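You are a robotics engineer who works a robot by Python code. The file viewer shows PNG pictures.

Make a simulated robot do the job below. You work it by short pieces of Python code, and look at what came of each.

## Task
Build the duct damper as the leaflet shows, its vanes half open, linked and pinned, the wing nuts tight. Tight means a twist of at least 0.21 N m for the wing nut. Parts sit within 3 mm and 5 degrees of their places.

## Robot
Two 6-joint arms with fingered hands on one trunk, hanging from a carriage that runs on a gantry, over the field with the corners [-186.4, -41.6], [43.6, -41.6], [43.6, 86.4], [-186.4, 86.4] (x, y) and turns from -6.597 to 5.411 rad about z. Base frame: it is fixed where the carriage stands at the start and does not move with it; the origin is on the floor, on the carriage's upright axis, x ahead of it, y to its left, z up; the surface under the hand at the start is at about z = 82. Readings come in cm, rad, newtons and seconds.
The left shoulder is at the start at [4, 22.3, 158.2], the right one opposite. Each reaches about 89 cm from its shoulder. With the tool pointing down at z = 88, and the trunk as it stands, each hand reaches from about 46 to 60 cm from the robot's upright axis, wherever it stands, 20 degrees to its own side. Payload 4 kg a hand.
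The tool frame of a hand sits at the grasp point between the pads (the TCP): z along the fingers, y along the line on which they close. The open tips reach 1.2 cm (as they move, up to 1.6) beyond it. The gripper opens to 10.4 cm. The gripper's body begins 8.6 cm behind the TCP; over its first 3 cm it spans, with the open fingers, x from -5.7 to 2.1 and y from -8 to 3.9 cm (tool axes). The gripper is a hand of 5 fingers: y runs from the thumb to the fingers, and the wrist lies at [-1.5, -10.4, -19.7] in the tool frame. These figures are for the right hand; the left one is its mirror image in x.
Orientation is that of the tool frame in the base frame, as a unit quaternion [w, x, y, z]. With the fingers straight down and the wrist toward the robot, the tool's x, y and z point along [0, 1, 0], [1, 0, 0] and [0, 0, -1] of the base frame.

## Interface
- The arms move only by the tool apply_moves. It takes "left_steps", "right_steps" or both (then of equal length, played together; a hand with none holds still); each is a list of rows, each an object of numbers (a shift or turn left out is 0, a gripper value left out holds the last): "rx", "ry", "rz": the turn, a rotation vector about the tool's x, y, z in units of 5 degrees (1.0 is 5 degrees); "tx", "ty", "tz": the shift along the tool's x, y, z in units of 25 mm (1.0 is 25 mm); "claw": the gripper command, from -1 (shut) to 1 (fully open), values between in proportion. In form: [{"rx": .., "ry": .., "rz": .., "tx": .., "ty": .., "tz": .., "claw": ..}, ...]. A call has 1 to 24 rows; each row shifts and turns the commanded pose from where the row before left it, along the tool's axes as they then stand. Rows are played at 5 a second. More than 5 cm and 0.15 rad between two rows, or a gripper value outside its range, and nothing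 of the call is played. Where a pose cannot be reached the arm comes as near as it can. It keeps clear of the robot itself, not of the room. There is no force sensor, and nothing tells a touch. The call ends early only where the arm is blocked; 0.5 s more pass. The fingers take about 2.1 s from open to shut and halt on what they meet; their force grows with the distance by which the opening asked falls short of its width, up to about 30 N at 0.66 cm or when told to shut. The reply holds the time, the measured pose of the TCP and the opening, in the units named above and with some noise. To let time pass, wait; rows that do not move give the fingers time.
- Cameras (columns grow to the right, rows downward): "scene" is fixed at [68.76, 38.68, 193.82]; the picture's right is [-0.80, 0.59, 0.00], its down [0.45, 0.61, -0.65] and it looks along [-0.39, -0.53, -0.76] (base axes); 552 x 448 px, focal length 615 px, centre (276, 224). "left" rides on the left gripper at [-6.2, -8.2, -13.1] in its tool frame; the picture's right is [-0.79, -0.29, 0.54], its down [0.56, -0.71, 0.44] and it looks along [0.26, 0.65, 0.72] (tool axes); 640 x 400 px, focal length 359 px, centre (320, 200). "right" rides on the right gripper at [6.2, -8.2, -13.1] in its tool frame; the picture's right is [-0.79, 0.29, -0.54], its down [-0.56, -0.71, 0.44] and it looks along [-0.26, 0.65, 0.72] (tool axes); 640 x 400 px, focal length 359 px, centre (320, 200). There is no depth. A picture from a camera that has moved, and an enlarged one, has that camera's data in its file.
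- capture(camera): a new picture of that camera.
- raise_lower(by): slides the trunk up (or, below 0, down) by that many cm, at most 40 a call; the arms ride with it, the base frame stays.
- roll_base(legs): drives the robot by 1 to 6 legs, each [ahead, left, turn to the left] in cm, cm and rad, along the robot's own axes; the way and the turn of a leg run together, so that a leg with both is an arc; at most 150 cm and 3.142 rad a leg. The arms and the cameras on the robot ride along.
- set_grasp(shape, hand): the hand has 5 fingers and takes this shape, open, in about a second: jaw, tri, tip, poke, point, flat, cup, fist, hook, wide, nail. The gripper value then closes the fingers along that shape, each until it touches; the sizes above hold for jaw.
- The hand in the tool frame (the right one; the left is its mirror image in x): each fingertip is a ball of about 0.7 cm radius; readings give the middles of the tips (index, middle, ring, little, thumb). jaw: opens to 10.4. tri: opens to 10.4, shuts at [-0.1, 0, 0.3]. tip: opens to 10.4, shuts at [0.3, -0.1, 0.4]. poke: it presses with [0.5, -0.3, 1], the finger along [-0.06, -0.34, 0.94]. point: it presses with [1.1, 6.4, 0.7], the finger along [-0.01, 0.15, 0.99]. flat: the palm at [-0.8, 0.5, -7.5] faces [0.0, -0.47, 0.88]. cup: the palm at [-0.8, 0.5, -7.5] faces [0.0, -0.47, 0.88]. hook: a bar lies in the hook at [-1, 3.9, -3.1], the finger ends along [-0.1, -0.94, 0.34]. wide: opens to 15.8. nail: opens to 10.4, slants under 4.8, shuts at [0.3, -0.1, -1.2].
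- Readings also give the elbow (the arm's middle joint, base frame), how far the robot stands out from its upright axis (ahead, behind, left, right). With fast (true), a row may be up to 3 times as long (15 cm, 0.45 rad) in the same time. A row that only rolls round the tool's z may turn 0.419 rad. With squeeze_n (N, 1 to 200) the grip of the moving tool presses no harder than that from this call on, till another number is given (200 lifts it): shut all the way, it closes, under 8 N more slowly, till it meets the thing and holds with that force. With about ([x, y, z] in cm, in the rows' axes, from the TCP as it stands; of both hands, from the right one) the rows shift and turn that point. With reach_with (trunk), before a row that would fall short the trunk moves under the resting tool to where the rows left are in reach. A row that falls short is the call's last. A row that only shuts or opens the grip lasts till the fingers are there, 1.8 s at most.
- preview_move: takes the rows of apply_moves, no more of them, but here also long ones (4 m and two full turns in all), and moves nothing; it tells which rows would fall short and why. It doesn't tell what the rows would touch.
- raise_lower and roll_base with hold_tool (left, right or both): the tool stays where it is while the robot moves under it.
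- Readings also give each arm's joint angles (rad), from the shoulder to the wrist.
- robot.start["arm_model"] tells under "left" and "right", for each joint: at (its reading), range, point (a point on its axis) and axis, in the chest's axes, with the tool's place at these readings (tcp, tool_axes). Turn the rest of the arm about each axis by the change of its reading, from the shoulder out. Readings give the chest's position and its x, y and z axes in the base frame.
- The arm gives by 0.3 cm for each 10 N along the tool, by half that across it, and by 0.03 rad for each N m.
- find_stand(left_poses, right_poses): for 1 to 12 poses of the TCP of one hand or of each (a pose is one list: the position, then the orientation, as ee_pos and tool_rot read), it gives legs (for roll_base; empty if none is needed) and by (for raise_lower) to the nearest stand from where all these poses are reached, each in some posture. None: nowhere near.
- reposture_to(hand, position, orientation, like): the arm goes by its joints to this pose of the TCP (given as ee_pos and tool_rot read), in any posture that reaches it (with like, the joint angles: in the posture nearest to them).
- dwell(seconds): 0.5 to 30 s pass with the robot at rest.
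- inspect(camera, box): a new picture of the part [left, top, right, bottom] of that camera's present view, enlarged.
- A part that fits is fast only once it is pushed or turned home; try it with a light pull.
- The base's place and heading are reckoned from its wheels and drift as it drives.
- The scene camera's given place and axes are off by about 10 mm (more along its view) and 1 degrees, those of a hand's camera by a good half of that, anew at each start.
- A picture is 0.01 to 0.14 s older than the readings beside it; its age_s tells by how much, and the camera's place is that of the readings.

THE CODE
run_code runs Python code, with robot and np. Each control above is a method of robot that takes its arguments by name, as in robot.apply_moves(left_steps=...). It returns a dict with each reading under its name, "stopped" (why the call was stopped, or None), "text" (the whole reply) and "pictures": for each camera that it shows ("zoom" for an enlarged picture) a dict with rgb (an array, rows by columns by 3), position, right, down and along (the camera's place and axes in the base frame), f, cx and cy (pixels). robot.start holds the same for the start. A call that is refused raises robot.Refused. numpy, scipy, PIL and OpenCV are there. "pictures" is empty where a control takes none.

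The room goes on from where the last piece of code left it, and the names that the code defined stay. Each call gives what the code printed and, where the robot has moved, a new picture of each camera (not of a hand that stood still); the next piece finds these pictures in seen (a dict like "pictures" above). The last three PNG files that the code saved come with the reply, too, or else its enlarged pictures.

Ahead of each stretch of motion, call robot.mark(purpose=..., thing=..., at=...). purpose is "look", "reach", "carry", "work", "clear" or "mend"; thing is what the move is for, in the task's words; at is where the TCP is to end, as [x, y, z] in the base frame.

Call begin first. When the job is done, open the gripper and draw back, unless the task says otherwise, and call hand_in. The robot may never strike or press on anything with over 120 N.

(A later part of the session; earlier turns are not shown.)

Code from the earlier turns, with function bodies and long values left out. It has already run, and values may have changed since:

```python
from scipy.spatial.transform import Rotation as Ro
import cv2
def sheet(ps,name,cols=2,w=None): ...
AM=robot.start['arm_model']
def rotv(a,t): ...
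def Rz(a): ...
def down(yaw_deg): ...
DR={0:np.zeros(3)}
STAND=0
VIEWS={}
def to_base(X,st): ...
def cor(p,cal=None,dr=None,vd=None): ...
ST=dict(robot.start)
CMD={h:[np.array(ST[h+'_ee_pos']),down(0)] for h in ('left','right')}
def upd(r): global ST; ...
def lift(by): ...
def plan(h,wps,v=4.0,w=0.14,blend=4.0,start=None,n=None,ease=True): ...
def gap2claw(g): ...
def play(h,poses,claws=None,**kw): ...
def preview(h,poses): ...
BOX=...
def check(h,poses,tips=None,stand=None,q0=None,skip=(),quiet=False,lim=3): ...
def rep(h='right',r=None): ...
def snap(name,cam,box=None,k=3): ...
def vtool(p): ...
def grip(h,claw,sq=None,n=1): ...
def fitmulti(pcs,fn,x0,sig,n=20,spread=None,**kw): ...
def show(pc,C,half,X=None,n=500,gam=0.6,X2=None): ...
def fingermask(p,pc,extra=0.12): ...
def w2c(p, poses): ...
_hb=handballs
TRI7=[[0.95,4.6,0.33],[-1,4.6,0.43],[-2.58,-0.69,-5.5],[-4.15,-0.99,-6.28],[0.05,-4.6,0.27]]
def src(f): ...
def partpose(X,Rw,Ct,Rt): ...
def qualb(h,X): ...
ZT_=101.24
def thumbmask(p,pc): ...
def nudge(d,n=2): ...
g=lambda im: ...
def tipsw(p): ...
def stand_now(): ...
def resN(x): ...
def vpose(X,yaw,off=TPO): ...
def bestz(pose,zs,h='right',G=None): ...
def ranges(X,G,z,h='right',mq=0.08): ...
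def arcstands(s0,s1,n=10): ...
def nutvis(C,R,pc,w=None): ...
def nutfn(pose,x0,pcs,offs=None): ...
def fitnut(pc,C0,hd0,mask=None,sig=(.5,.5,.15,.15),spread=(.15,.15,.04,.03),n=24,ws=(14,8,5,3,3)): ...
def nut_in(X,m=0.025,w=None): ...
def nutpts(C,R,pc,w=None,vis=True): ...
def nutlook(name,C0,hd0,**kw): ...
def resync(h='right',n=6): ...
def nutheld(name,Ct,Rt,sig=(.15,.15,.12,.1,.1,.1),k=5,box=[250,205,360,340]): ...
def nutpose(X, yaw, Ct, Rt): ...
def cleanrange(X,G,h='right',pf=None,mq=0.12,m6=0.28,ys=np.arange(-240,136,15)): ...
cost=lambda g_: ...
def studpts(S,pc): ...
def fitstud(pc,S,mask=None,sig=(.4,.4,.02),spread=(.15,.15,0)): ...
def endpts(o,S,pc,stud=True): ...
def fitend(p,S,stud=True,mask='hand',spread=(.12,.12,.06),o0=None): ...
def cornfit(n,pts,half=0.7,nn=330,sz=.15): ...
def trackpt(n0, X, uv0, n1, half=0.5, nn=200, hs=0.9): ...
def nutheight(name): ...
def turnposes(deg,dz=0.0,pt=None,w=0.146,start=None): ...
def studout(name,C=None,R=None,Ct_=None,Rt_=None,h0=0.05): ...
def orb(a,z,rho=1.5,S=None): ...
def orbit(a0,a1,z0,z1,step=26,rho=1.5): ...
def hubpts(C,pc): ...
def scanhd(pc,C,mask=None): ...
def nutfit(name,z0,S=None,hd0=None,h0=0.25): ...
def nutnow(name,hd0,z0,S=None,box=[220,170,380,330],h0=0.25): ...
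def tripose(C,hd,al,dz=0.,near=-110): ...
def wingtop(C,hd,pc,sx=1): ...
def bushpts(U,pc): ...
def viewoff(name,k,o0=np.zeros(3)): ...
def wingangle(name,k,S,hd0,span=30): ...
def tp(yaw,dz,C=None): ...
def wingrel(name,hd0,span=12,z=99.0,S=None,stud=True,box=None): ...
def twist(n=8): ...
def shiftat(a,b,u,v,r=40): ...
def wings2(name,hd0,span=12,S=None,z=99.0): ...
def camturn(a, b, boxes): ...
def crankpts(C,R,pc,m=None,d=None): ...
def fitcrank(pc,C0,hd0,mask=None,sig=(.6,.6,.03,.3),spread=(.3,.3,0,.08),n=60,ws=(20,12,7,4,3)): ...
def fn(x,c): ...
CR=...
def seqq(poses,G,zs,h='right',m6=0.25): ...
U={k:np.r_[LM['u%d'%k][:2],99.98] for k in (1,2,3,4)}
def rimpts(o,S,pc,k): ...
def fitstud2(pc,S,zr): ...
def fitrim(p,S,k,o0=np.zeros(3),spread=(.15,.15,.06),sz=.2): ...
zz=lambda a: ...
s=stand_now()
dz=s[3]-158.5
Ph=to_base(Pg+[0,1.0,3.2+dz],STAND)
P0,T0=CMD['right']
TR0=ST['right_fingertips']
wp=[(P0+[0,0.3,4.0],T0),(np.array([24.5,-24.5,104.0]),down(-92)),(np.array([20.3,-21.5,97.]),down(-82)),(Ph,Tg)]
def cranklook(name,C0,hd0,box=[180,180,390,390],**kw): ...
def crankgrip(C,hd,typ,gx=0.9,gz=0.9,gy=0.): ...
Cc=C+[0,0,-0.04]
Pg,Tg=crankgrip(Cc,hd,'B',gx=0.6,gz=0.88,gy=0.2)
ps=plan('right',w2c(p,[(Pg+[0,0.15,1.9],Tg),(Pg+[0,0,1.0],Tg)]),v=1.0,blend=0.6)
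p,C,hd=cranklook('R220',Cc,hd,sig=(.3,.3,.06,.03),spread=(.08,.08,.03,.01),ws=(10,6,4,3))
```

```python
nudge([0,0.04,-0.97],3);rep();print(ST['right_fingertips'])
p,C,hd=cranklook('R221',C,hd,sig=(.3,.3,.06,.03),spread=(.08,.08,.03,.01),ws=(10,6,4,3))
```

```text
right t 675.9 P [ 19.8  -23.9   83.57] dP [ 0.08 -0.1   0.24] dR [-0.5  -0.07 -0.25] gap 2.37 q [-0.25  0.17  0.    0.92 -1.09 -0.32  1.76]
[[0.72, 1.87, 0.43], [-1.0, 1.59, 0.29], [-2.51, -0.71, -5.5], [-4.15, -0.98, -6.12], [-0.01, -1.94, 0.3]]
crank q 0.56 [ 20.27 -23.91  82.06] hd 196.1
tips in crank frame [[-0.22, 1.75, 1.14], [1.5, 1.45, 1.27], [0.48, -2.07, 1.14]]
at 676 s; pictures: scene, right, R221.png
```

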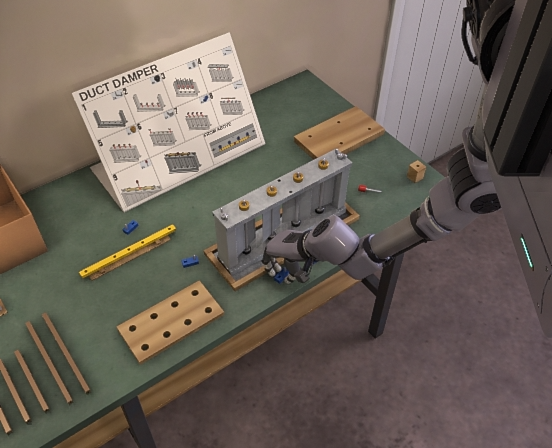

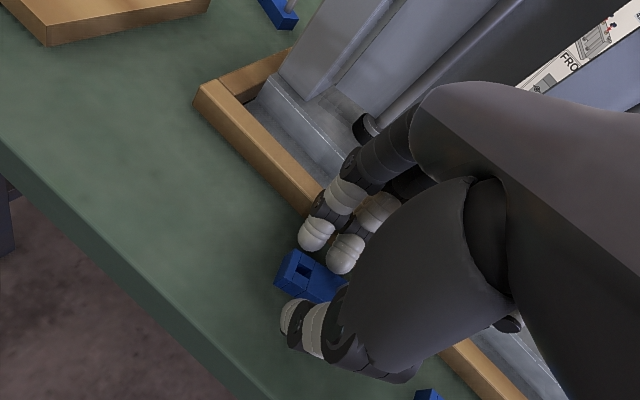

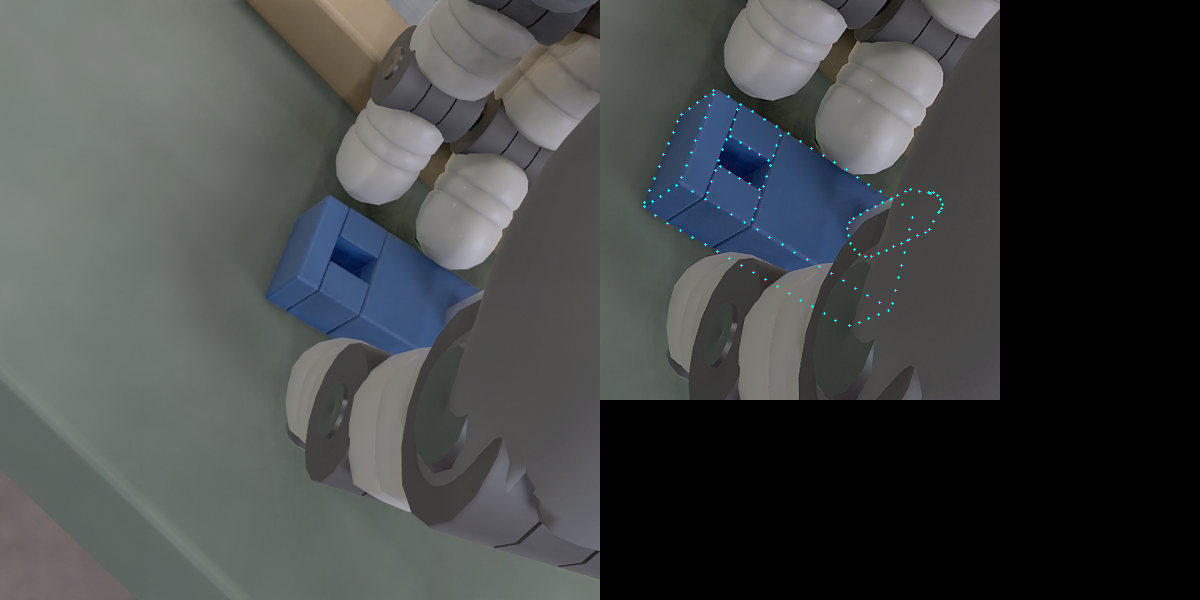

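```python
P0,T0=CMD['right'];d=np.array([0.0,0.42,0.0]);play('right',[(P0+d*0.5+[0,0,.1],T0),(P0+d+[0,0,.1],T0),(P0+d+[0,0,0.02],T0)]);rep();print(ST['right_fingertips'])
p,C,hd=cranklook('R222',C+[0,0.15,0],hd,sig=(.3,.3,.04,.1),spread=(.12,.12,.02,.04),ws=(14,8,4,3))
```

```text
right t 676.8 P [ 19.69 -23.44  83.53] dP [-0.03 -0.06  0.18] dR [-0.52 -0.07 -0.35] gap 2.37 q [-0.26  0.17  0.    0.93 -1.1  -0.32  1.77]
[[0.72, 1.87, 0.43], [-0.99, 1.88, 0.41], [-2.51, -0.71, -5.5], [-4.15, -0.98, -6.12], [-0.01, -1.94, 0.3]]
crank q 0.54 [ 20.18 -23.71  82.05] hd 196.4
tips in crank frame [[-0.26, 1.5, 1.12], [1.45, 1.48, 1.13], [0.42, -2.33, 1.11]]
at 677 s; pictures: scene, right, R222.png
```

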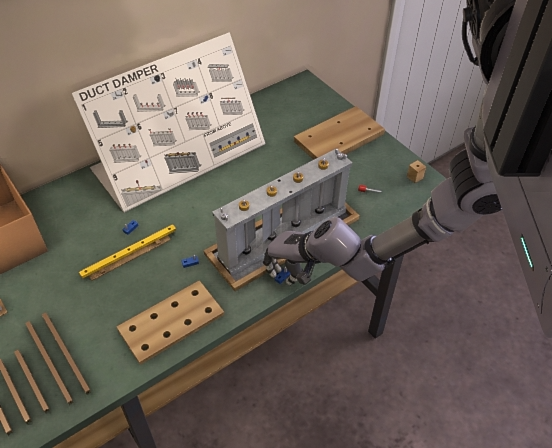

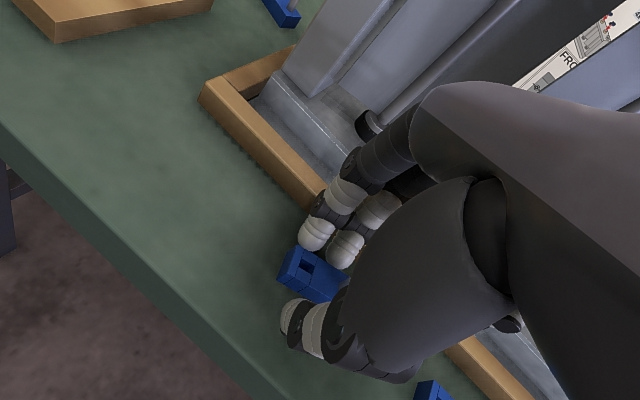

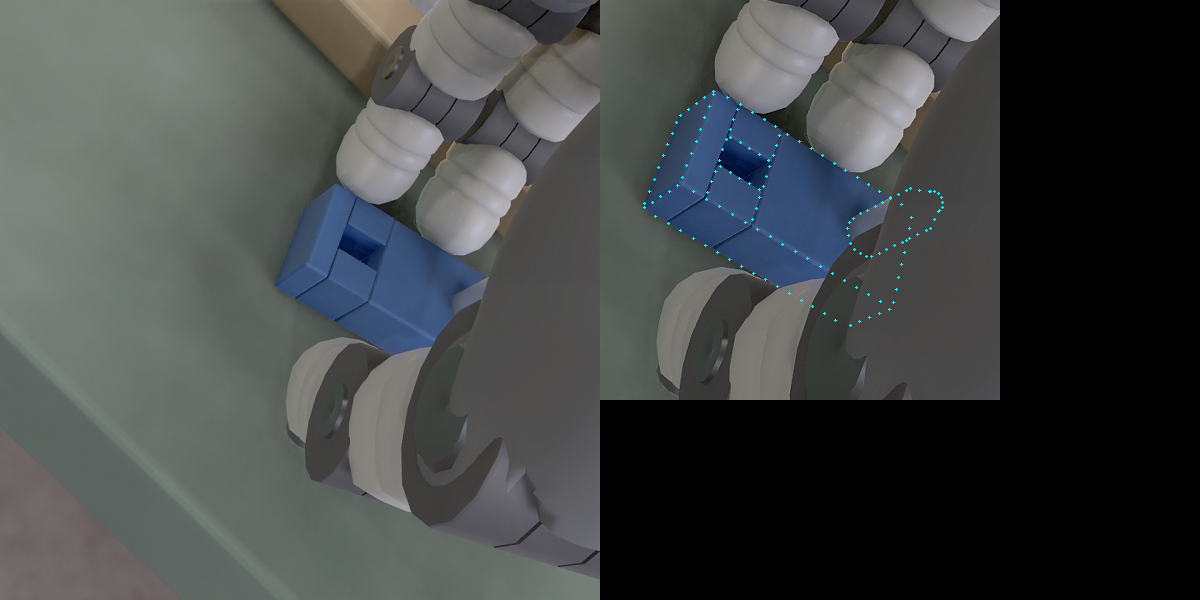

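```python
P0,T0=CMD['right'];d=np.array([-0.05,0.55,0.0]);play('right',[(P0+d*0.4+[0,0,.08],T0),(P0+d*.8+[0,0,.05],T0),(P0+d,T0)]);rep();print(ST['right_fingertips'])
p,C,hd=cranklook('R223',C+[-0.1,0.5,0],hd,sig=(.3,.3,.04,.1),spread=(.12,.12,.02,.04),ws=(14,8,4,3))
```

```text
right t 678.0 P [ 19.71 -22.91  83.26] dP [ 0.04 -0.07 -0.09] dR [-0.08  0.06 -0.2 ] gap 2.4 q [-0.27  0.16  0.    0.93 -1.11 -0.32  1.78]
[[0.72, 1.87, 0.43], [-0.99, 1.88, 0.41], [-2.51, -0.71, -5.5], [-4.15, -0.98, -6.12], [-0.01, -1.94, 0.3]]
crank q 0.50 [ 20.11 -23.15  82.05] hd 199.9
tips in crank frame [[-0.25, 1.56, 0.83], [1.45, 1.44, 0.84], [0.2, -2.3, 0.85]]
at 678 s; pictures: scene, right, R223.png
```

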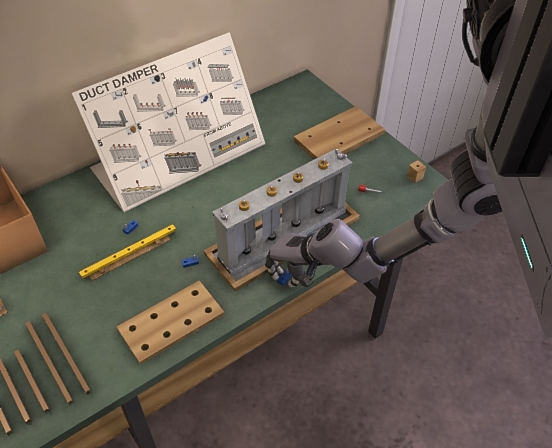

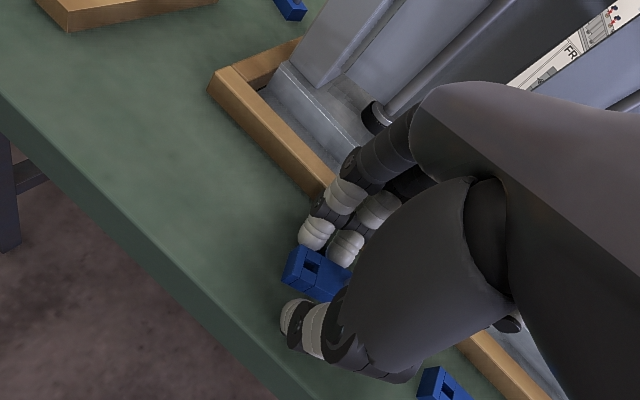

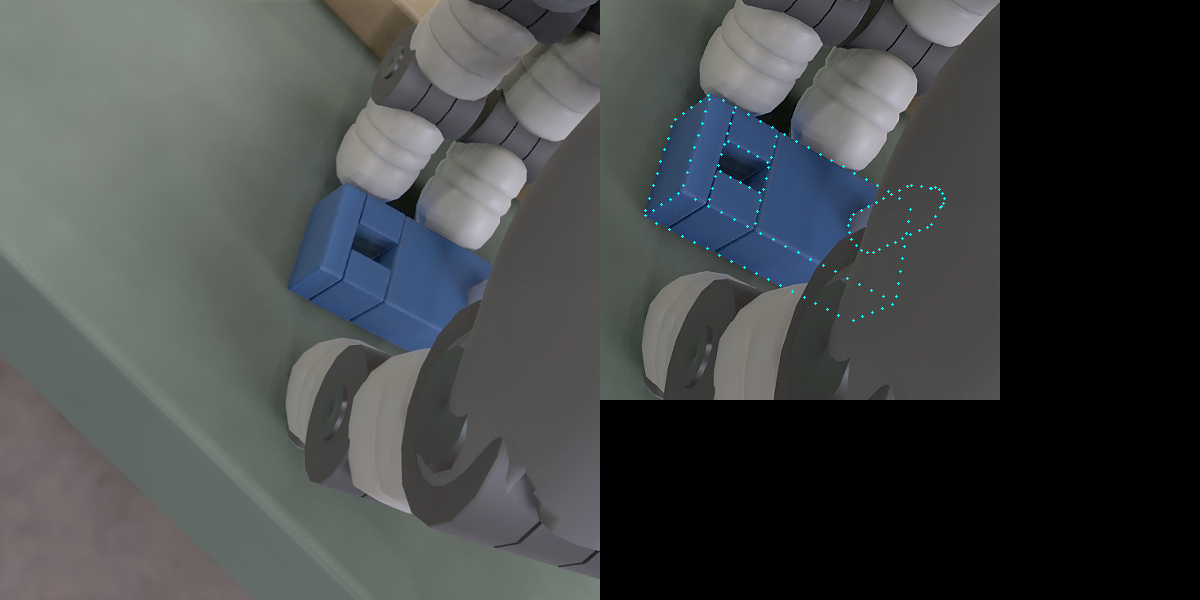

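```python
nudge([0,0,-0.05],1);grip('right',-1,7,n=2);rep();print(ST['right_fingertips'])
p,C,hd=cranklook('R224',C+[-0.1,0.25,0],hd-2,sig=(.3,.3,.1,.1),spread=(.12,.12,.02,.04),ws=(14,8,4,3))
```

```text
right t 679.6 P [ 19.7  -22.86  83.28] dP [ 0.03 -0.03 -0.02] dR [ 0.06  0.   -0.21] gap 1.25 q [-0.27  0.16  0.    0.93 -1.11 -0.32  1.77]
[[0.72, 1.18, 0.44], [-1.01, 1.14, 0.42], [-2.54, -0.67, -5.95], [-4.2, -1.01, -6.51], [0.06, -1.46, 0.25]]
crank q 0.26 [ 19.98 -22.68  82.05] hd 195.2
tips in crank frame [[-0.37, 1.28, 0.82], [1.36, 1.26, 0.83], [0.31, -1.35, 0.94]]
at 680 s; pictures: scene, right, R224.png
```

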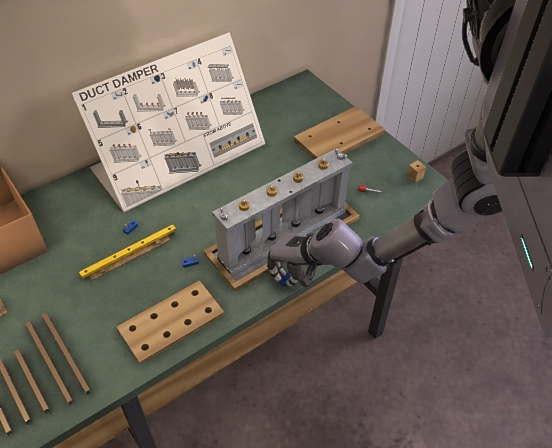

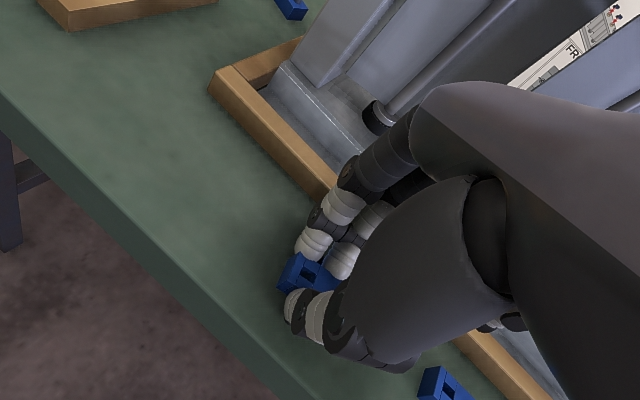

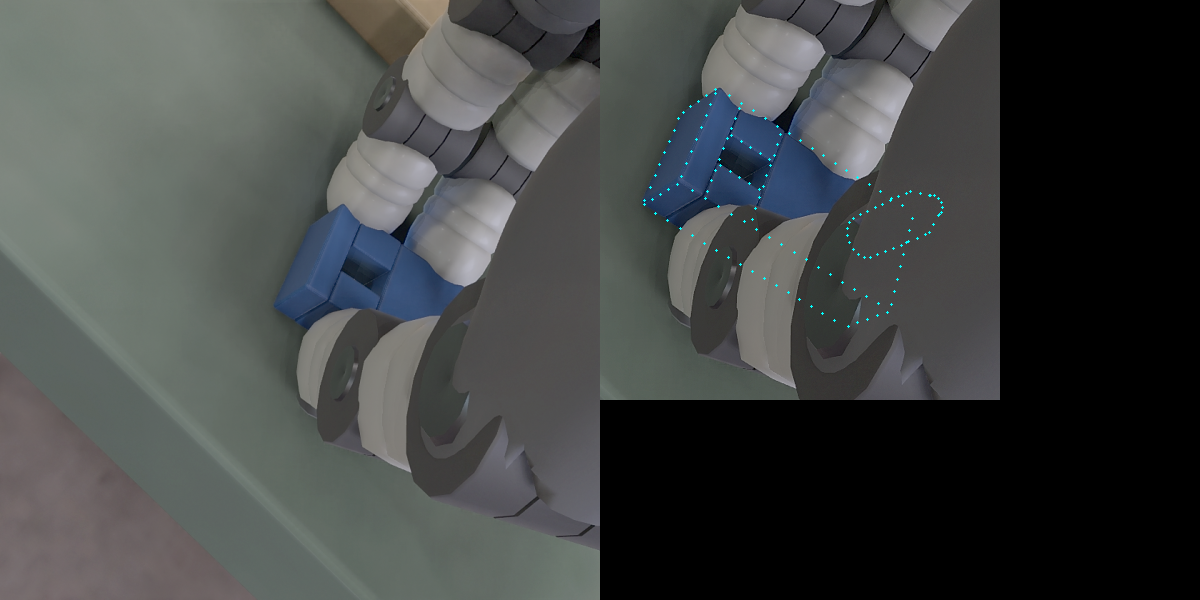

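```python
robot.mark(purpose='carry',thing='blue crank',at=[8.3,-33.6,101.2])
Pq,Tq=vtool(p);Ct=Tq.T@(C-Pq);Rt=Tq.T@Rz(np.radians(hd))
def crankheld(name,Ct,Rt,sig=(.15,.15,.12,.1,.1,.1),box=[250,215,375,330],n=24):
    p=snap(name,'right',box,6);pc=cor(p);P,Tt=vtool(p);d0=Rt.T@(np.array([6.2,-8.2,-13.1])-Ct);fm=fingermask(p,pc)
    def mk(uv):
        un=(uv[:,0]-pc['cx'])/pc['f']*358.9+320;vn=(uv[:,1]-pc['cy'])/pc['f']*358.9+200;return thumbmask(p,pc)(uv)|(un>352-0.35*(vn-270))
    pose=lambda x:(P+Tt@(Ct+x[:3]),Tt@Ro.from_rotvec(x[3:]).as_matrix()@Rt);fn=lambda x,c:crankpts(*pose(x),c,d=d0)
    x,q,sd=fitmulti([pc],fn,np.zeros(6),sig,n=n,spread=np.array(sig)*.4,masks=[mk],gmin=0.006,ws=(14,8,5,3,3))
    C,R=pose(x)
    print('held q %.2f'%q,'dx',x[:3],'dr',np.degrees(x[3:]),'sd',sd[:3].round(2),np.degrees(sd[3:]).round(1),'| base',C,'hd %.1f'%(np.degrees(np.arctan2(R[1,0],R[0,0]))%360),'axis',R[:,2].round(3),'tips',((tipsw(p)[[0,1,4]]-C)@R).round(2).tolist())
    return p,Tt.T@(C-P),Tt.T@R,show(pc,C+R@[.3,0,.7],2.0,fn(x,pc)[0],520)
P0,T0=CMD['right'];play('right',plan('right',[(P0+[0,0.1,1.5],T0),(P0+[-0.5,0.2,3.2],T0)],v=0.8));rep();print(ST['right_fingertips'])
p,Ct,Rt,im=crankheld('R225',Ct,Rt);sheet([g(p['rgb']),im],'R225.png')
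```

```text
right t 681.1 P [ 19.1  -22.54  86.54] dP [-0.07  0.09  0.04] dR [ 0.14  0.04 -0.23] gap 1.15 q [-0.35  0.15  0.    1.16 -0.82 -0.41  1.47]
[[0.72, 1.18, 0.44], [-1.01, 1.14, 0.42], [-2.66, -0.4, -6.62], [-4.26, -0.71, -6.99], [0.06, -1.46, 0.25]]
held q 0.40 dx [ 0.01 -0.02  0.01] dr [ 0.44 -0.37  2.58] sd [0.02 0.03 0.05] [0.6 0.4 0.3] | base [ 19.38 -22.33  85.3 ] hd 192.6 axis [ 0.01 -0.01  1.  ] tips [[-0.41, 1.28, 0.84], [1.32, 1.34, 0.85], [0.39, -1.32, 0.94]]
at 681 s; pictures: scene, right, R225.png
```

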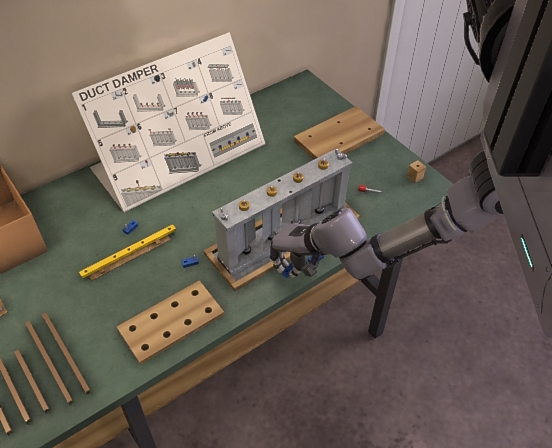

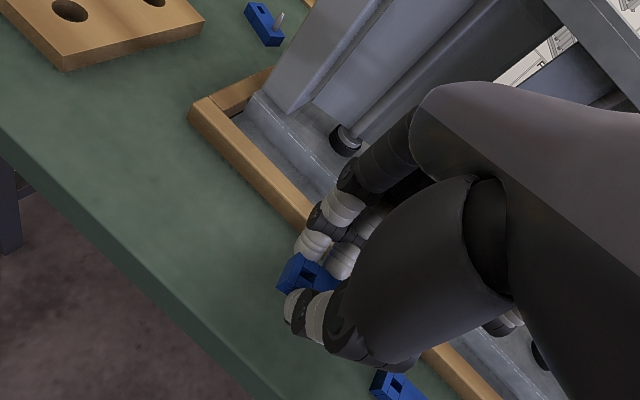

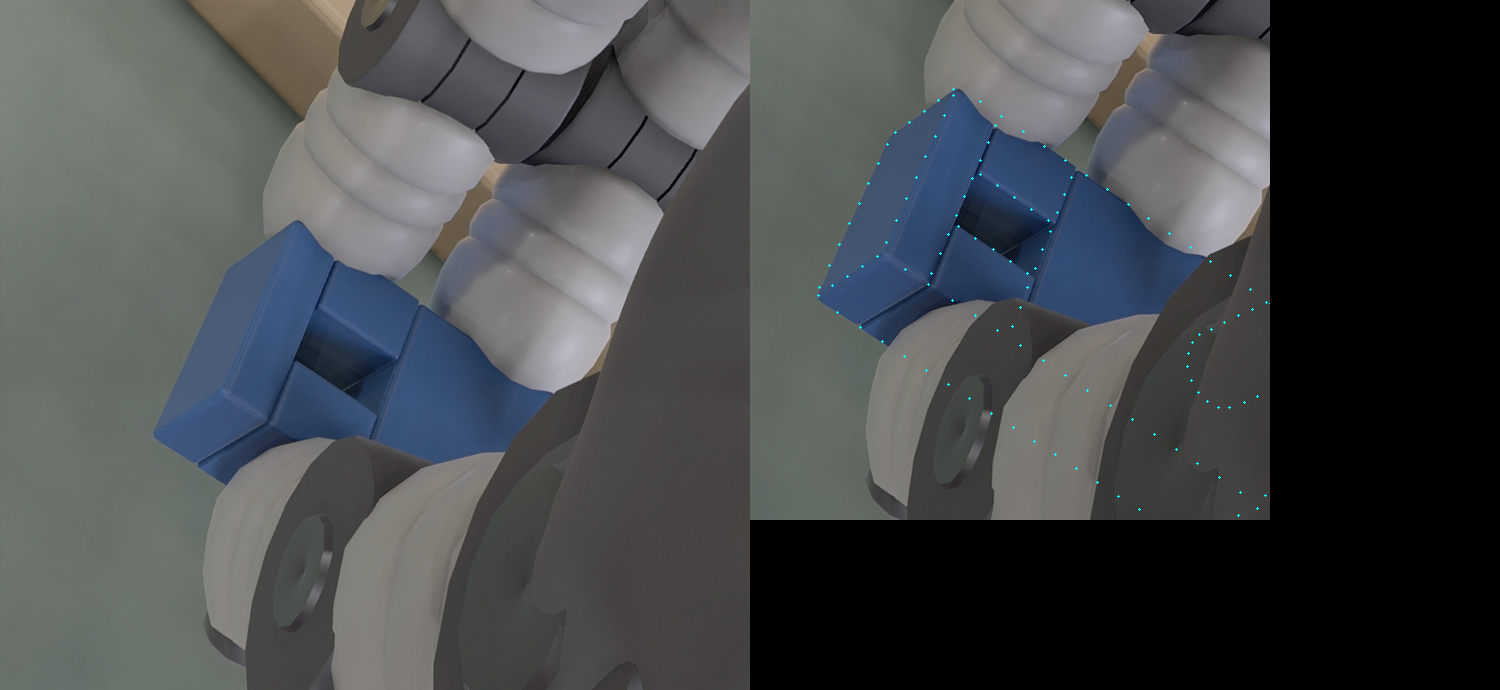

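```python
rep()
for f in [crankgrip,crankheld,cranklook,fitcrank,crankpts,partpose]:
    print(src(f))
print(Ct,Rt)
```

```text
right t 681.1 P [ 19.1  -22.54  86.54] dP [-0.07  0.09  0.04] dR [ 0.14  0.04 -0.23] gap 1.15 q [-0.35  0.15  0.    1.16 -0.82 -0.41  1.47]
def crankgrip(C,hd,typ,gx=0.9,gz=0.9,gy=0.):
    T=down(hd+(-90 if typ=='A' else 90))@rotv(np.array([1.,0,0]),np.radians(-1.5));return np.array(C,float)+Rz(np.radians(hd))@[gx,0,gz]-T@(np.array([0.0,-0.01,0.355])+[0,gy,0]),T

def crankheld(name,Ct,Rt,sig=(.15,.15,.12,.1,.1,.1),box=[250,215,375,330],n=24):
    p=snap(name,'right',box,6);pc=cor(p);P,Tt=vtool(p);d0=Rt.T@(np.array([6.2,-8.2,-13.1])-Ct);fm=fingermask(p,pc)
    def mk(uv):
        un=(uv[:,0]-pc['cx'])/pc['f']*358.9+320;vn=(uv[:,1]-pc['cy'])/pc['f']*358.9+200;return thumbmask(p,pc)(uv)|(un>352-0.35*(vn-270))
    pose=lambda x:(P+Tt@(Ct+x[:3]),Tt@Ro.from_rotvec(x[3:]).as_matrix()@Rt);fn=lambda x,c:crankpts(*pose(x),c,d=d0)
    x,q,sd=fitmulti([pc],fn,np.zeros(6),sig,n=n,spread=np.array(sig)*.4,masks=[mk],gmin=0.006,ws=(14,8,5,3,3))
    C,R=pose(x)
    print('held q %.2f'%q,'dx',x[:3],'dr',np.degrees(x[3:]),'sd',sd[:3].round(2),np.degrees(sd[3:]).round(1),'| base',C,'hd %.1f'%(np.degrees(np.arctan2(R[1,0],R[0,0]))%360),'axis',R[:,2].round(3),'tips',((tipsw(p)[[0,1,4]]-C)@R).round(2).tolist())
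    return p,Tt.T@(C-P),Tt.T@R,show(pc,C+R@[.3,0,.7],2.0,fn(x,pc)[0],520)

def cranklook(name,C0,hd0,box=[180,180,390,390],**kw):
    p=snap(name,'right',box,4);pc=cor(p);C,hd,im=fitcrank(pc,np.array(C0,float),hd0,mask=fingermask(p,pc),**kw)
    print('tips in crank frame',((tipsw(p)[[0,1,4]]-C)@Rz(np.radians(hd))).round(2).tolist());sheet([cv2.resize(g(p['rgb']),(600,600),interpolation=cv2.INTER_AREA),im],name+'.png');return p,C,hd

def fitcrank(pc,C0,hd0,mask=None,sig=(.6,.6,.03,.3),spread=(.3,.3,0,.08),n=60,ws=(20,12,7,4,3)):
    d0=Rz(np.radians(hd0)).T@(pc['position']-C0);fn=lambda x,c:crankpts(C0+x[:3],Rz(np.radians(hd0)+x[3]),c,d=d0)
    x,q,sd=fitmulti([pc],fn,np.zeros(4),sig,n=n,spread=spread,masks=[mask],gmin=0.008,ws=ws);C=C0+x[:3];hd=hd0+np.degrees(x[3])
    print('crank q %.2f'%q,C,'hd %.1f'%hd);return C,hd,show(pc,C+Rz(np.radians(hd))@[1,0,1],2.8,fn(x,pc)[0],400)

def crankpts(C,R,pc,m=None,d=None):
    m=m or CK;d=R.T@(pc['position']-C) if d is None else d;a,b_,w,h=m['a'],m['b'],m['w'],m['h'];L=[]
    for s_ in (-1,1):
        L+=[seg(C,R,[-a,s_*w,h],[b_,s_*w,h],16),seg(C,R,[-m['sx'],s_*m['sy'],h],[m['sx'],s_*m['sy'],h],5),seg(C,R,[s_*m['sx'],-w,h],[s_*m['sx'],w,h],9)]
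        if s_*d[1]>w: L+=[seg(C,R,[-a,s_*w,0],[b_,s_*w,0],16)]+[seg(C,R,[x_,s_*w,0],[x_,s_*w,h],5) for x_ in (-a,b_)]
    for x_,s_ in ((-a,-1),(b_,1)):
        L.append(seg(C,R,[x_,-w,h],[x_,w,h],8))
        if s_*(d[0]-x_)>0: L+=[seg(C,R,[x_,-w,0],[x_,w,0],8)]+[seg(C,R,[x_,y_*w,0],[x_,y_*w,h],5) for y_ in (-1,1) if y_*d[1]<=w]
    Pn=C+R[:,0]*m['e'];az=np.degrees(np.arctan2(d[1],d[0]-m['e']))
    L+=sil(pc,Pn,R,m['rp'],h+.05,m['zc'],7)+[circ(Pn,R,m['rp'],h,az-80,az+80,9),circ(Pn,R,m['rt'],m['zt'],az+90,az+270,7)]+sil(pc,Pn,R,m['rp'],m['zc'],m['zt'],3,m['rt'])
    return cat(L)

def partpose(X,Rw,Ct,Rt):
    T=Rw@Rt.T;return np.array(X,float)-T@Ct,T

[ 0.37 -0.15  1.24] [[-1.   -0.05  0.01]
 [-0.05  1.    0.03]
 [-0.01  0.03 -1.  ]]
at 681 s; pictures: none, as the robot has not moved
```

```python
T3=np.r_[U[3][:2],ZT_];hd3=204.
def crankcmd(X,hd,Ct,Rt):
    P,T=partpose(X,Rz(np.radians(hd)),Ct,Rt);return to_base(P,STAND),Rz(-DR[STAND][2])@T
Ph,Th=crankcmd(T3+Rz(np.radians(hd3))@[1.3,0,1.0],hd3,Ct,Rt);print(Ph,Th.round(2))
P0,T0=CMD['right']
ps=plan('right',[(P0+[-0.5,0,12],T0),(np.array([14,-27.5,106.]),Th),(Ph+[1.,1.,1.5],Th),(Ph,Th)],v=2.8,blend=5)
q=check('right',ps)
Pd,Td=crankcmd(U[3],hd3,Ct,Rt)
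ps2=plan('right',[(Pd,Td)],start=(Ph,Th))+turnposes(-128,0,Ct,start=(Pd,Td))
q=check('right',ps2,q0=q)
print(BOX.keys())
```

```text
[  7.16 -34.17 103.48] [[ 0.89  0.45  0.02]
 [ 0.45 -0.89 -0.02]
 [ 0.01  0.03 -1.  ]]
rows 13 ikerr 0.01 maxdq 0.15 qend [-0.87  0.91  0.    1.67 -0.3  -0.39  1.58] min|q6| 0.39 margin 0.24(j1) [(1.4, 'shaft3', 'tip0', 12), (2.5, 'bush3', 'tip0', 12), (2.8, 'toprail', 'f3', 2)]
rows 18 ikerr 0.00 maxdq 0.27 qend [-0.05  0.46  0.    1.39  0.13 -1.95  2.6 ] min|q6| 0.41 margin 0.06(j6) [(0.0, 'shaft3', 'tip4', 10), (0.2, 'bush3', 'tip0', 0), (1.2, 'toprail', 'tip0', 0), (2.5, 'shaft4', 'f3', 5), (2.6, 'vane3', 'tip0', 0)]
dict_keys(['postR', 'postL', 'studR', 'studL', 'rail', 'table', 'wall', 'pinblock', 'vane1', 'shaft1', 'block', 'vane2', 'shaft2', 'leaf0', 'leaf1', 'leaf2', 'leaf3', 'leaf4', 'leaf5', 'leaf6', 'leaf7', 'leaf8', 'leaf9', 'leaf10', 'leaf11', 'leaf12', 'leaf13', 'leaf14', 'leaf15', 'leaf16', 'leaf17', 'nest', 'vane3', 'shaft3', 'vane4', 'shaft4', 'toprail', 'rack', 'link', 'bush2', 'bush3', 'bush1', 'legA', 'legB', 'shelf', 'apron', 'floor', 'kit', 'carton', 'sticks', 'cross', 'crossA', 'crate', 'crate2', 'bush4', 'redpin', 'nutL', 'nutR'])
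at 681 s; pictures: none, as the robot has not moved
```

```python
print(stand_now(), np.array(AM['right']['range']).round(2).tolist())
s=stand_now()
for z in (150,154,158.5,162,166,170):
    st=(s[0],s[1],s[2],z);print(z,end=' ')
    q=check('right',ps,stand=st,quiet=True);check('right',ps2,stand=st,q0=q,lim=0)
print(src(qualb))
```

```text
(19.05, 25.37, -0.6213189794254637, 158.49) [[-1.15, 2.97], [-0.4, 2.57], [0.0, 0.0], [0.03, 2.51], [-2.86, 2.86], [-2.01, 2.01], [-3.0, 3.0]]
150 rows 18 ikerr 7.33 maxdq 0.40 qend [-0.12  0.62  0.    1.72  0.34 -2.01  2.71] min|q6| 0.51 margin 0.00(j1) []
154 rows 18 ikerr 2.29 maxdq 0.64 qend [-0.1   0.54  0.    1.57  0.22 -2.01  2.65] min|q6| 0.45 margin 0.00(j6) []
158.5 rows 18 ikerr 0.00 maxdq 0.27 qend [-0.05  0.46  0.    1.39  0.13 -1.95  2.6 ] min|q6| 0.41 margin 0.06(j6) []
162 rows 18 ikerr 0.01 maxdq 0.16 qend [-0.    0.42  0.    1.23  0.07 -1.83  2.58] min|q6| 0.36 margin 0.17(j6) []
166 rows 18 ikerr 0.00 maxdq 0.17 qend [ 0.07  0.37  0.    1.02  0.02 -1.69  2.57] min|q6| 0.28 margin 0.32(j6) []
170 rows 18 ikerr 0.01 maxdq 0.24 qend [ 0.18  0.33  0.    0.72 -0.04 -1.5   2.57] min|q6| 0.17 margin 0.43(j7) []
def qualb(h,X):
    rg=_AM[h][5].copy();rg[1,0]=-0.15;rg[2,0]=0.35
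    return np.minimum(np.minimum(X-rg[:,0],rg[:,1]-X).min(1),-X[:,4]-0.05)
at 681 s; pictures: none, as the robot has not moved
```

```python
robot.mark(purpose='carry',thing='blue crank onto tang 3',at=[8.3,-33.6,101.2])
play('right',ps);rep()
p,Ct2,Rt2,im=crankheld('R226',Ct,Rt)
pz=snap('R226z','right',[200,200,400,400],4)
sheet([cv2.resize(g(pz['rgb']),(800,800),interpolation=cv2.INTER_AREA),im],'k226.png')
```

```text
right t 684.2 P [  7.03 -34.13 103.41] dP [-0.13  0.04 -0.07] dR [ 0.16 -0.09 -0.04] gap 0.03 q [-0.86  0.91  0.    1.67 -0.29 -0.39  1.57]
held q 0.12 dx [ 0.04 -0.02  0.02] dr [ 2.29 -3.59  1.87] sd [0.03 0.04 0.07] [2.4 1.1 0.8] | base [  7.32 -33.85 102.16] hd 202.1 axis [ 0.07 -0.01  1.  ] tips [[-0.1, 0.51, 0.9], [1.42, 0.4, 0.89], [0.45, -0.32, 0.88]]
at 684 s; pictures: scene, right, k226.png
```

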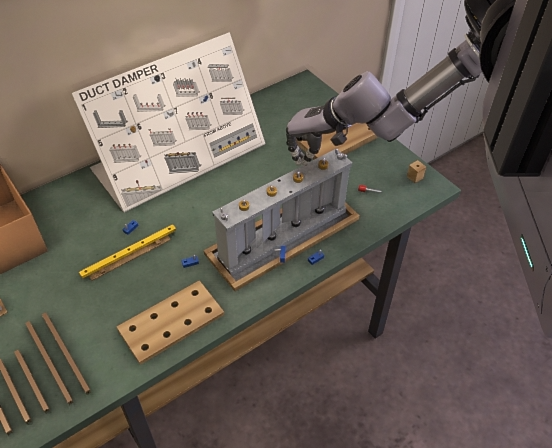

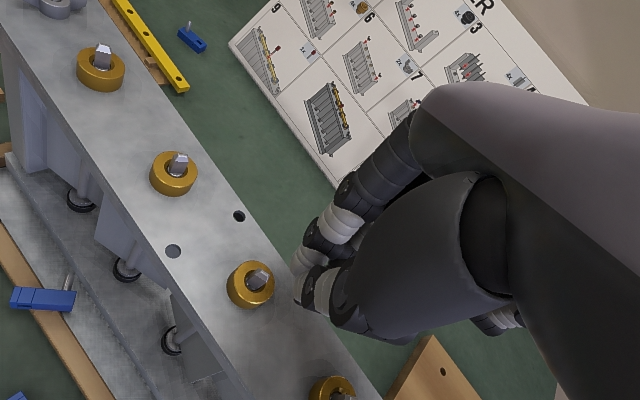

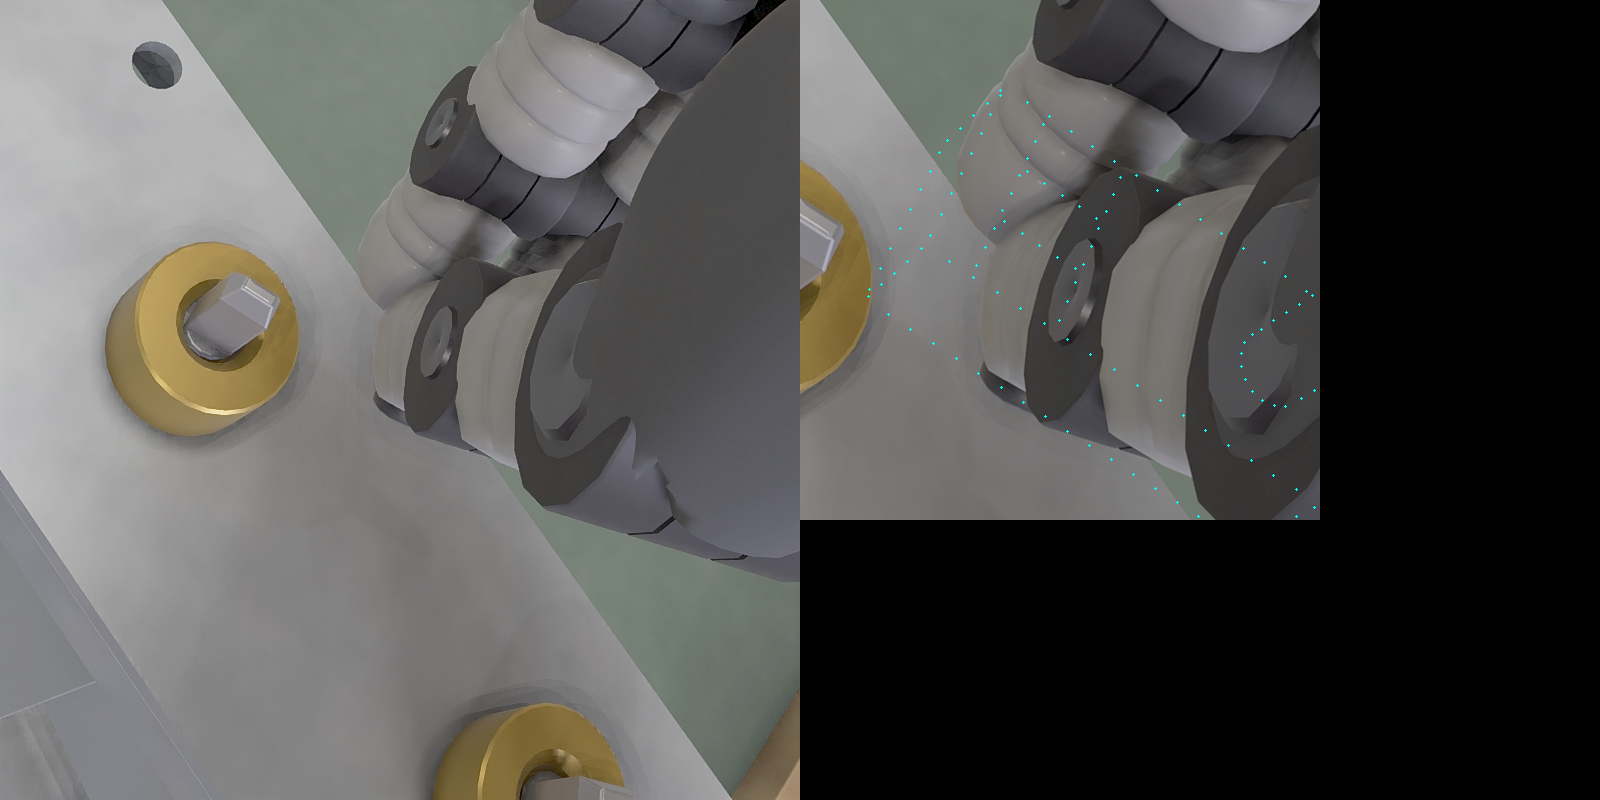

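```python
pa=snap('R227','right',[0,255,110,345],6);pb=snap('S227','scene',[255,232,335,282],6)
print(pa['rgb'].shape,pb['rgb'].shape)
sheet([cv2.resize(g(pa['rgb']),None,fx=1.3,fy=1.3),cv2.resize(g(pb['rgb']),None,fx=2,fy=2)],'k227.png')
print(BOX['nest'],BOX['rail'],BOX['toprail'],BOX['postL'],BOX['postR'])
```

```text
(540, 660, 3) (300, 480, 3)
([-5.9, -39.75, 82], [30.2, -26.95, 83.45]) ([-4.6, np.float64(-36.3113473204555), 82], [28.9, np.float64(-30.511347320455506), 84.2]) ([-4.5, -36.2, 97.6], [28.75, -30.55, 98.93]) ([-4.45, -35.65, 84], [-2.1, -31.1, 98.6]) ([26.35, -35.65, 84], [28.7, -31.1, 98.6])
at 684 s; pictures: k227.png
```

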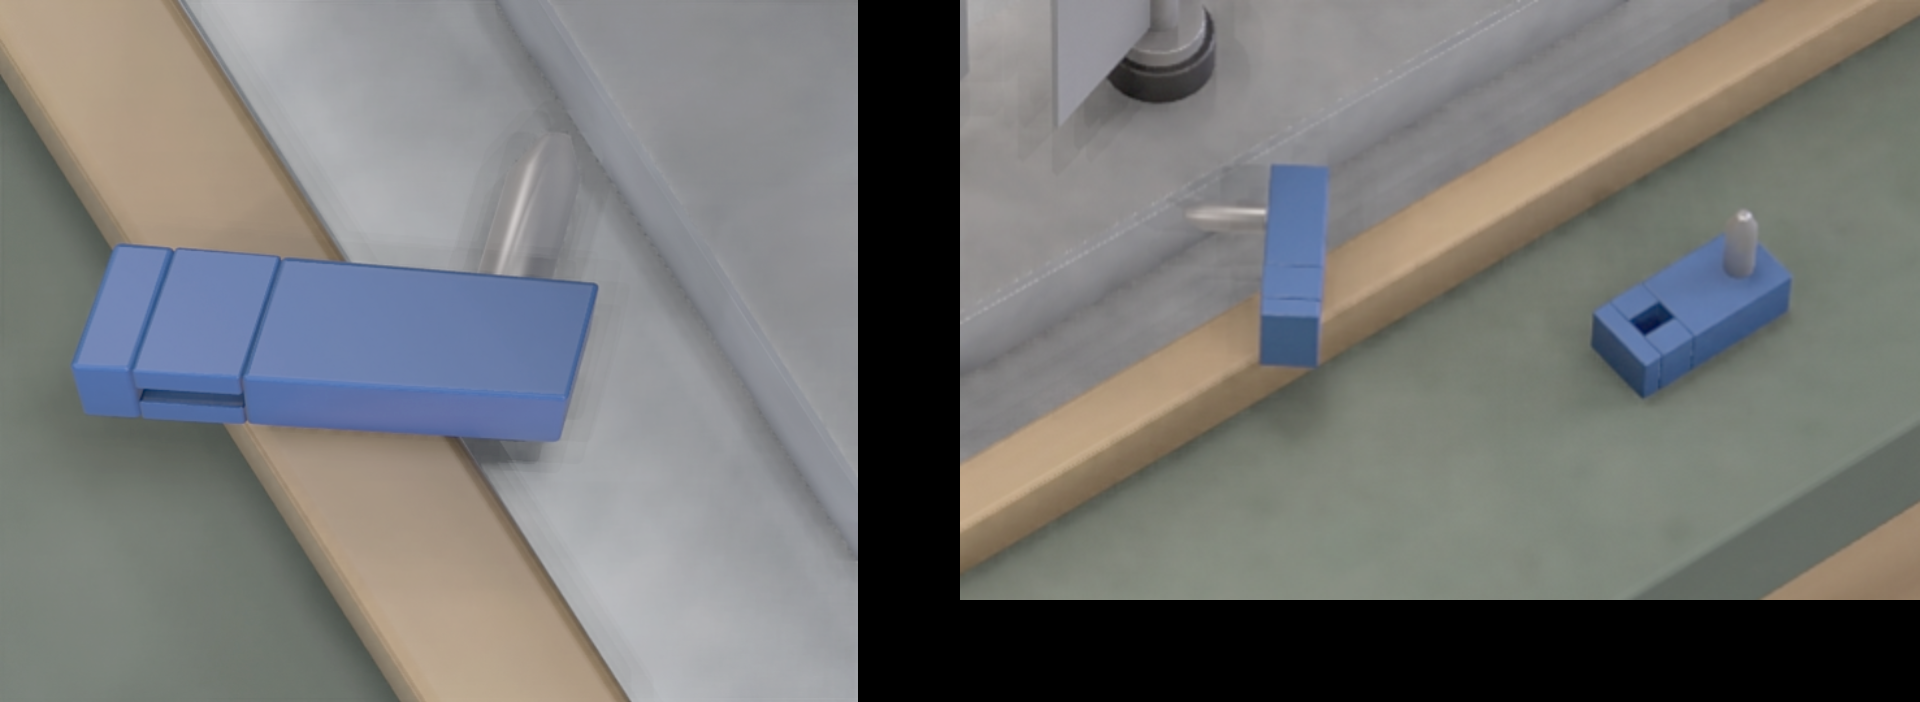

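```python
ks=[k for k in VIEWS if k.startswith('R21') or k.startswith('R22')];
for k in ks:
    p=VIEWS[k];print(k,p['rgb'].shape,p['P'].round(2),p['tips'][[0,1,4]].round(2).tolist())
sheet([cv2.resize(g(VIEWS[k]['rgb']),(520,480),interpolation=cv2.INTER_AREA) for k in ks if k in('R222','R223','R224','R225')],'k228.png')
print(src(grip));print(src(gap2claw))
```

```text
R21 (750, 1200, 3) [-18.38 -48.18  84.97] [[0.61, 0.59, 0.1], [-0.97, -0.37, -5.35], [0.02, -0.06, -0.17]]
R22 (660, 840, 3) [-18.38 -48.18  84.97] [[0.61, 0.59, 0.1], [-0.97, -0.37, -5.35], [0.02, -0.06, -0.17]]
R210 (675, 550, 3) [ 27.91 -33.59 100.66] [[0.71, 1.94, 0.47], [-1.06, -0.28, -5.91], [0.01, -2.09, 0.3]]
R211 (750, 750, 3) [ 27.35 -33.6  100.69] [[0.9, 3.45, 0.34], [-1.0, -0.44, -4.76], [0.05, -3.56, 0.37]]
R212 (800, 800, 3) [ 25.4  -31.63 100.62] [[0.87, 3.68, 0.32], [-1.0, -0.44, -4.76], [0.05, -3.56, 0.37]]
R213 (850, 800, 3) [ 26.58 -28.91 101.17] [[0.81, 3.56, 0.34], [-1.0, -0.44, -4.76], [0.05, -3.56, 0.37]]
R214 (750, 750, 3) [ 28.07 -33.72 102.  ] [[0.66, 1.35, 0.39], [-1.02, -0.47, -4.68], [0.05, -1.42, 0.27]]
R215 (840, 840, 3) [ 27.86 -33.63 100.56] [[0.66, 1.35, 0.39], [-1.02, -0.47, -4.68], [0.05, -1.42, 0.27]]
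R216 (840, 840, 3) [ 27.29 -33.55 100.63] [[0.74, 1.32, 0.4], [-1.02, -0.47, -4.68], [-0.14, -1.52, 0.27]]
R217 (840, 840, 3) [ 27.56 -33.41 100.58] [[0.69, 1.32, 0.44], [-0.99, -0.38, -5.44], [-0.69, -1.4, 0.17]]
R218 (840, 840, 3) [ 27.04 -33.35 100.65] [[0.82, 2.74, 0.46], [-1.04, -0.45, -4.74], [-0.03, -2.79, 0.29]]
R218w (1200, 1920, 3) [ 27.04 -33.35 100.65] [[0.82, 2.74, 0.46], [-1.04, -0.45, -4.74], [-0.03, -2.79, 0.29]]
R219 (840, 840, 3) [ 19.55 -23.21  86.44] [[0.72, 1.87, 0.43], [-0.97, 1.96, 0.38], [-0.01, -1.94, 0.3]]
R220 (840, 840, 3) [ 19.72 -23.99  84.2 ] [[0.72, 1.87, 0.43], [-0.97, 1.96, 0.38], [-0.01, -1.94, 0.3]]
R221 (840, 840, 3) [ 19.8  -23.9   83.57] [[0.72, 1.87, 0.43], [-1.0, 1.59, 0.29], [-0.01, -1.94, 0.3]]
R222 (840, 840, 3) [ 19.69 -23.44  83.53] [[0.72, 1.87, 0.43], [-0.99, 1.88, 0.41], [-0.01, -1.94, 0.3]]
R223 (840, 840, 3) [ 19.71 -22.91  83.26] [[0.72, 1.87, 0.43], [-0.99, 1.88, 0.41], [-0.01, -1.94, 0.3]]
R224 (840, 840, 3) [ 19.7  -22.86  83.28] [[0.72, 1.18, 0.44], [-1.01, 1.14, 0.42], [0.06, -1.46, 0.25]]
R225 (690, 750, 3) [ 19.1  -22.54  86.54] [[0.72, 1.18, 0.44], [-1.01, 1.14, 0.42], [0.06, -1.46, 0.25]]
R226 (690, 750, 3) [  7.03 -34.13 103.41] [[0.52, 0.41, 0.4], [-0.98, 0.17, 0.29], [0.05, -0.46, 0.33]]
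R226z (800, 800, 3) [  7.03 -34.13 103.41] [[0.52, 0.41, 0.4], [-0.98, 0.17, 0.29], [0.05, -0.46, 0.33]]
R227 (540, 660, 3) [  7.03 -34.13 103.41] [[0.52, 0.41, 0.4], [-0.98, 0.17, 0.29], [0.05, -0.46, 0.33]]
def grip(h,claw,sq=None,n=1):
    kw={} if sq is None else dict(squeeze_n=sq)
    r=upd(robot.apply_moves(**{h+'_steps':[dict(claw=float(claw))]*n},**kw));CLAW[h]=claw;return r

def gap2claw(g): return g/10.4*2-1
at 684 s; pictures: k228.png
```

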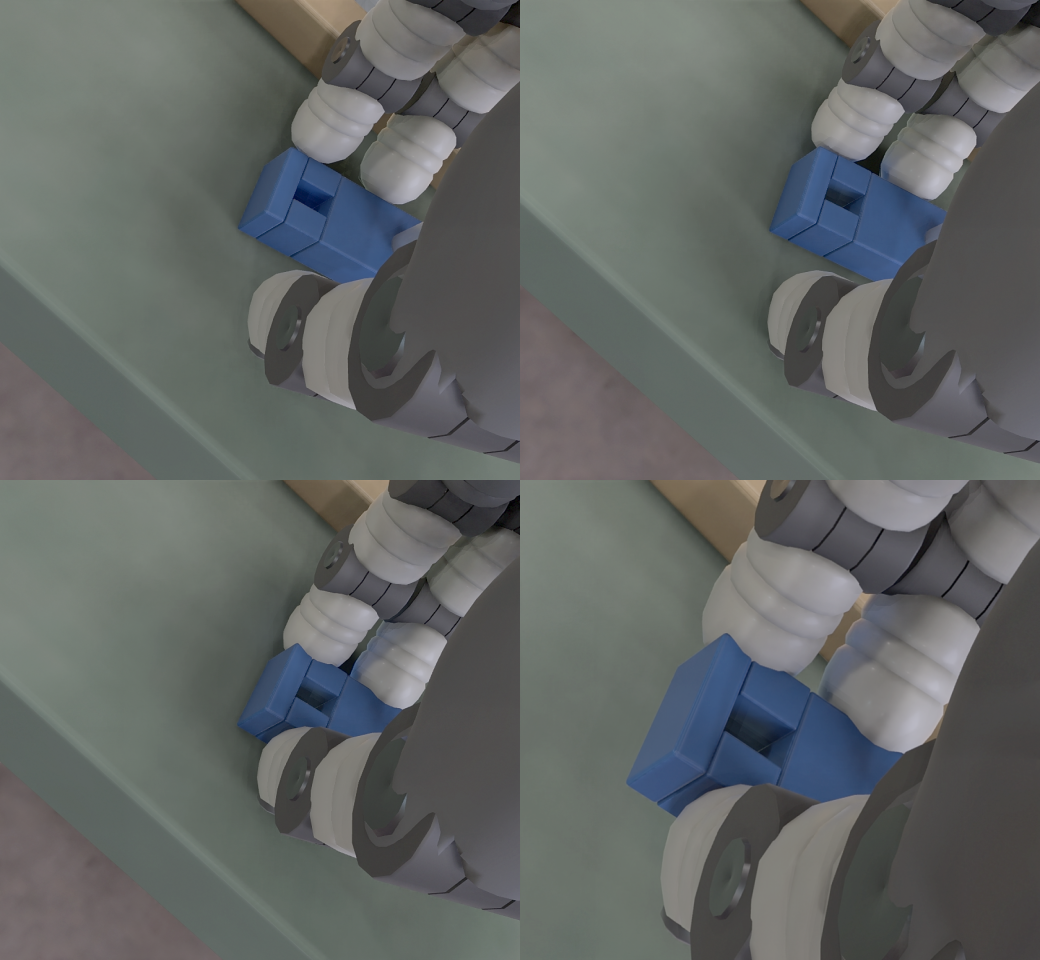

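```python
ks=[k for k,p in VIEWS.items() if 'tips' in p and p['tips'][0][2]<-0.3 and p['tips'][0][2]>-2.5]
def tipcrop(k,r=3.2,s=560):
    p=VIEWS[k];pc=cor(p);P,Tt=vtool(p);return show(pc,P+Tt@[0.3,0,-1.2],r,tipsw(p)[[0,4]],s)
ims=[tipcrop(k) for k in ('R38','R45','R46','R53','R54','R61')]
im=np.vstack([np.hstack(ims[:3]),np.hstack(ims[3:])]);from PIL import Image;Image.fromarray(im).save('k229.png')
for k in ('R46','R54','R61'): print(k,tipsw(VIEWS[k])[[0,4]])
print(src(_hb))
```

```text
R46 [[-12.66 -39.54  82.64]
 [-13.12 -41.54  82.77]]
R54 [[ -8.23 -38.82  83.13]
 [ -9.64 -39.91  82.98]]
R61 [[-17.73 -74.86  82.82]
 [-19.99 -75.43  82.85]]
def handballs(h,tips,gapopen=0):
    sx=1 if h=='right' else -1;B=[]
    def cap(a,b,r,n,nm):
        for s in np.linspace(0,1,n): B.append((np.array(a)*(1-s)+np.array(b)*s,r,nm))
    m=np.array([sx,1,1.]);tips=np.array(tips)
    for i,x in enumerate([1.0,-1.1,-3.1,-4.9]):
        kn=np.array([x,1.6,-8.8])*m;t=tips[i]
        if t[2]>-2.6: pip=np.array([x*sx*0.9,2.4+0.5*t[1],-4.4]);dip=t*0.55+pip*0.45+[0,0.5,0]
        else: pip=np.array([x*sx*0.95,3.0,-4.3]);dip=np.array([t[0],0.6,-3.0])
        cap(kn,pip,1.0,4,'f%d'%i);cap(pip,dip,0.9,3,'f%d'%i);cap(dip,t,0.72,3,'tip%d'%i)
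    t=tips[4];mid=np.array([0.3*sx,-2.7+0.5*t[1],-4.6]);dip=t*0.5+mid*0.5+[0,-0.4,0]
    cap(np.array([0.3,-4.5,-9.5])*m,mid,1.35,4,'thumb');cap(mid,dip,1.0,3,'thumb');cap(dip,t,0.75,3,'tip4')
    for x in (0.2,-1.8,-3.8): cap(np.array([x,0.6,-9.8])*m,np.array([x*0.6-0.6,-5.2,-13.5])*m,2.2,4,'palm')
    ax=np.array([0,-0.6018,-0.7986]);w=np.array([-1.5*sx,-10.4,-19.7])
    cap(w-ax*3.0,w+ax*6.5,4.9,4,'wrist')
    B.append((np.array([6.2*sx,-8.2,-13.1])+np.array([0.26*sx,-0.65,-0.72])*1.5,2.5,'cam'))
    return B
at 684 s; pictures: k229.png
```

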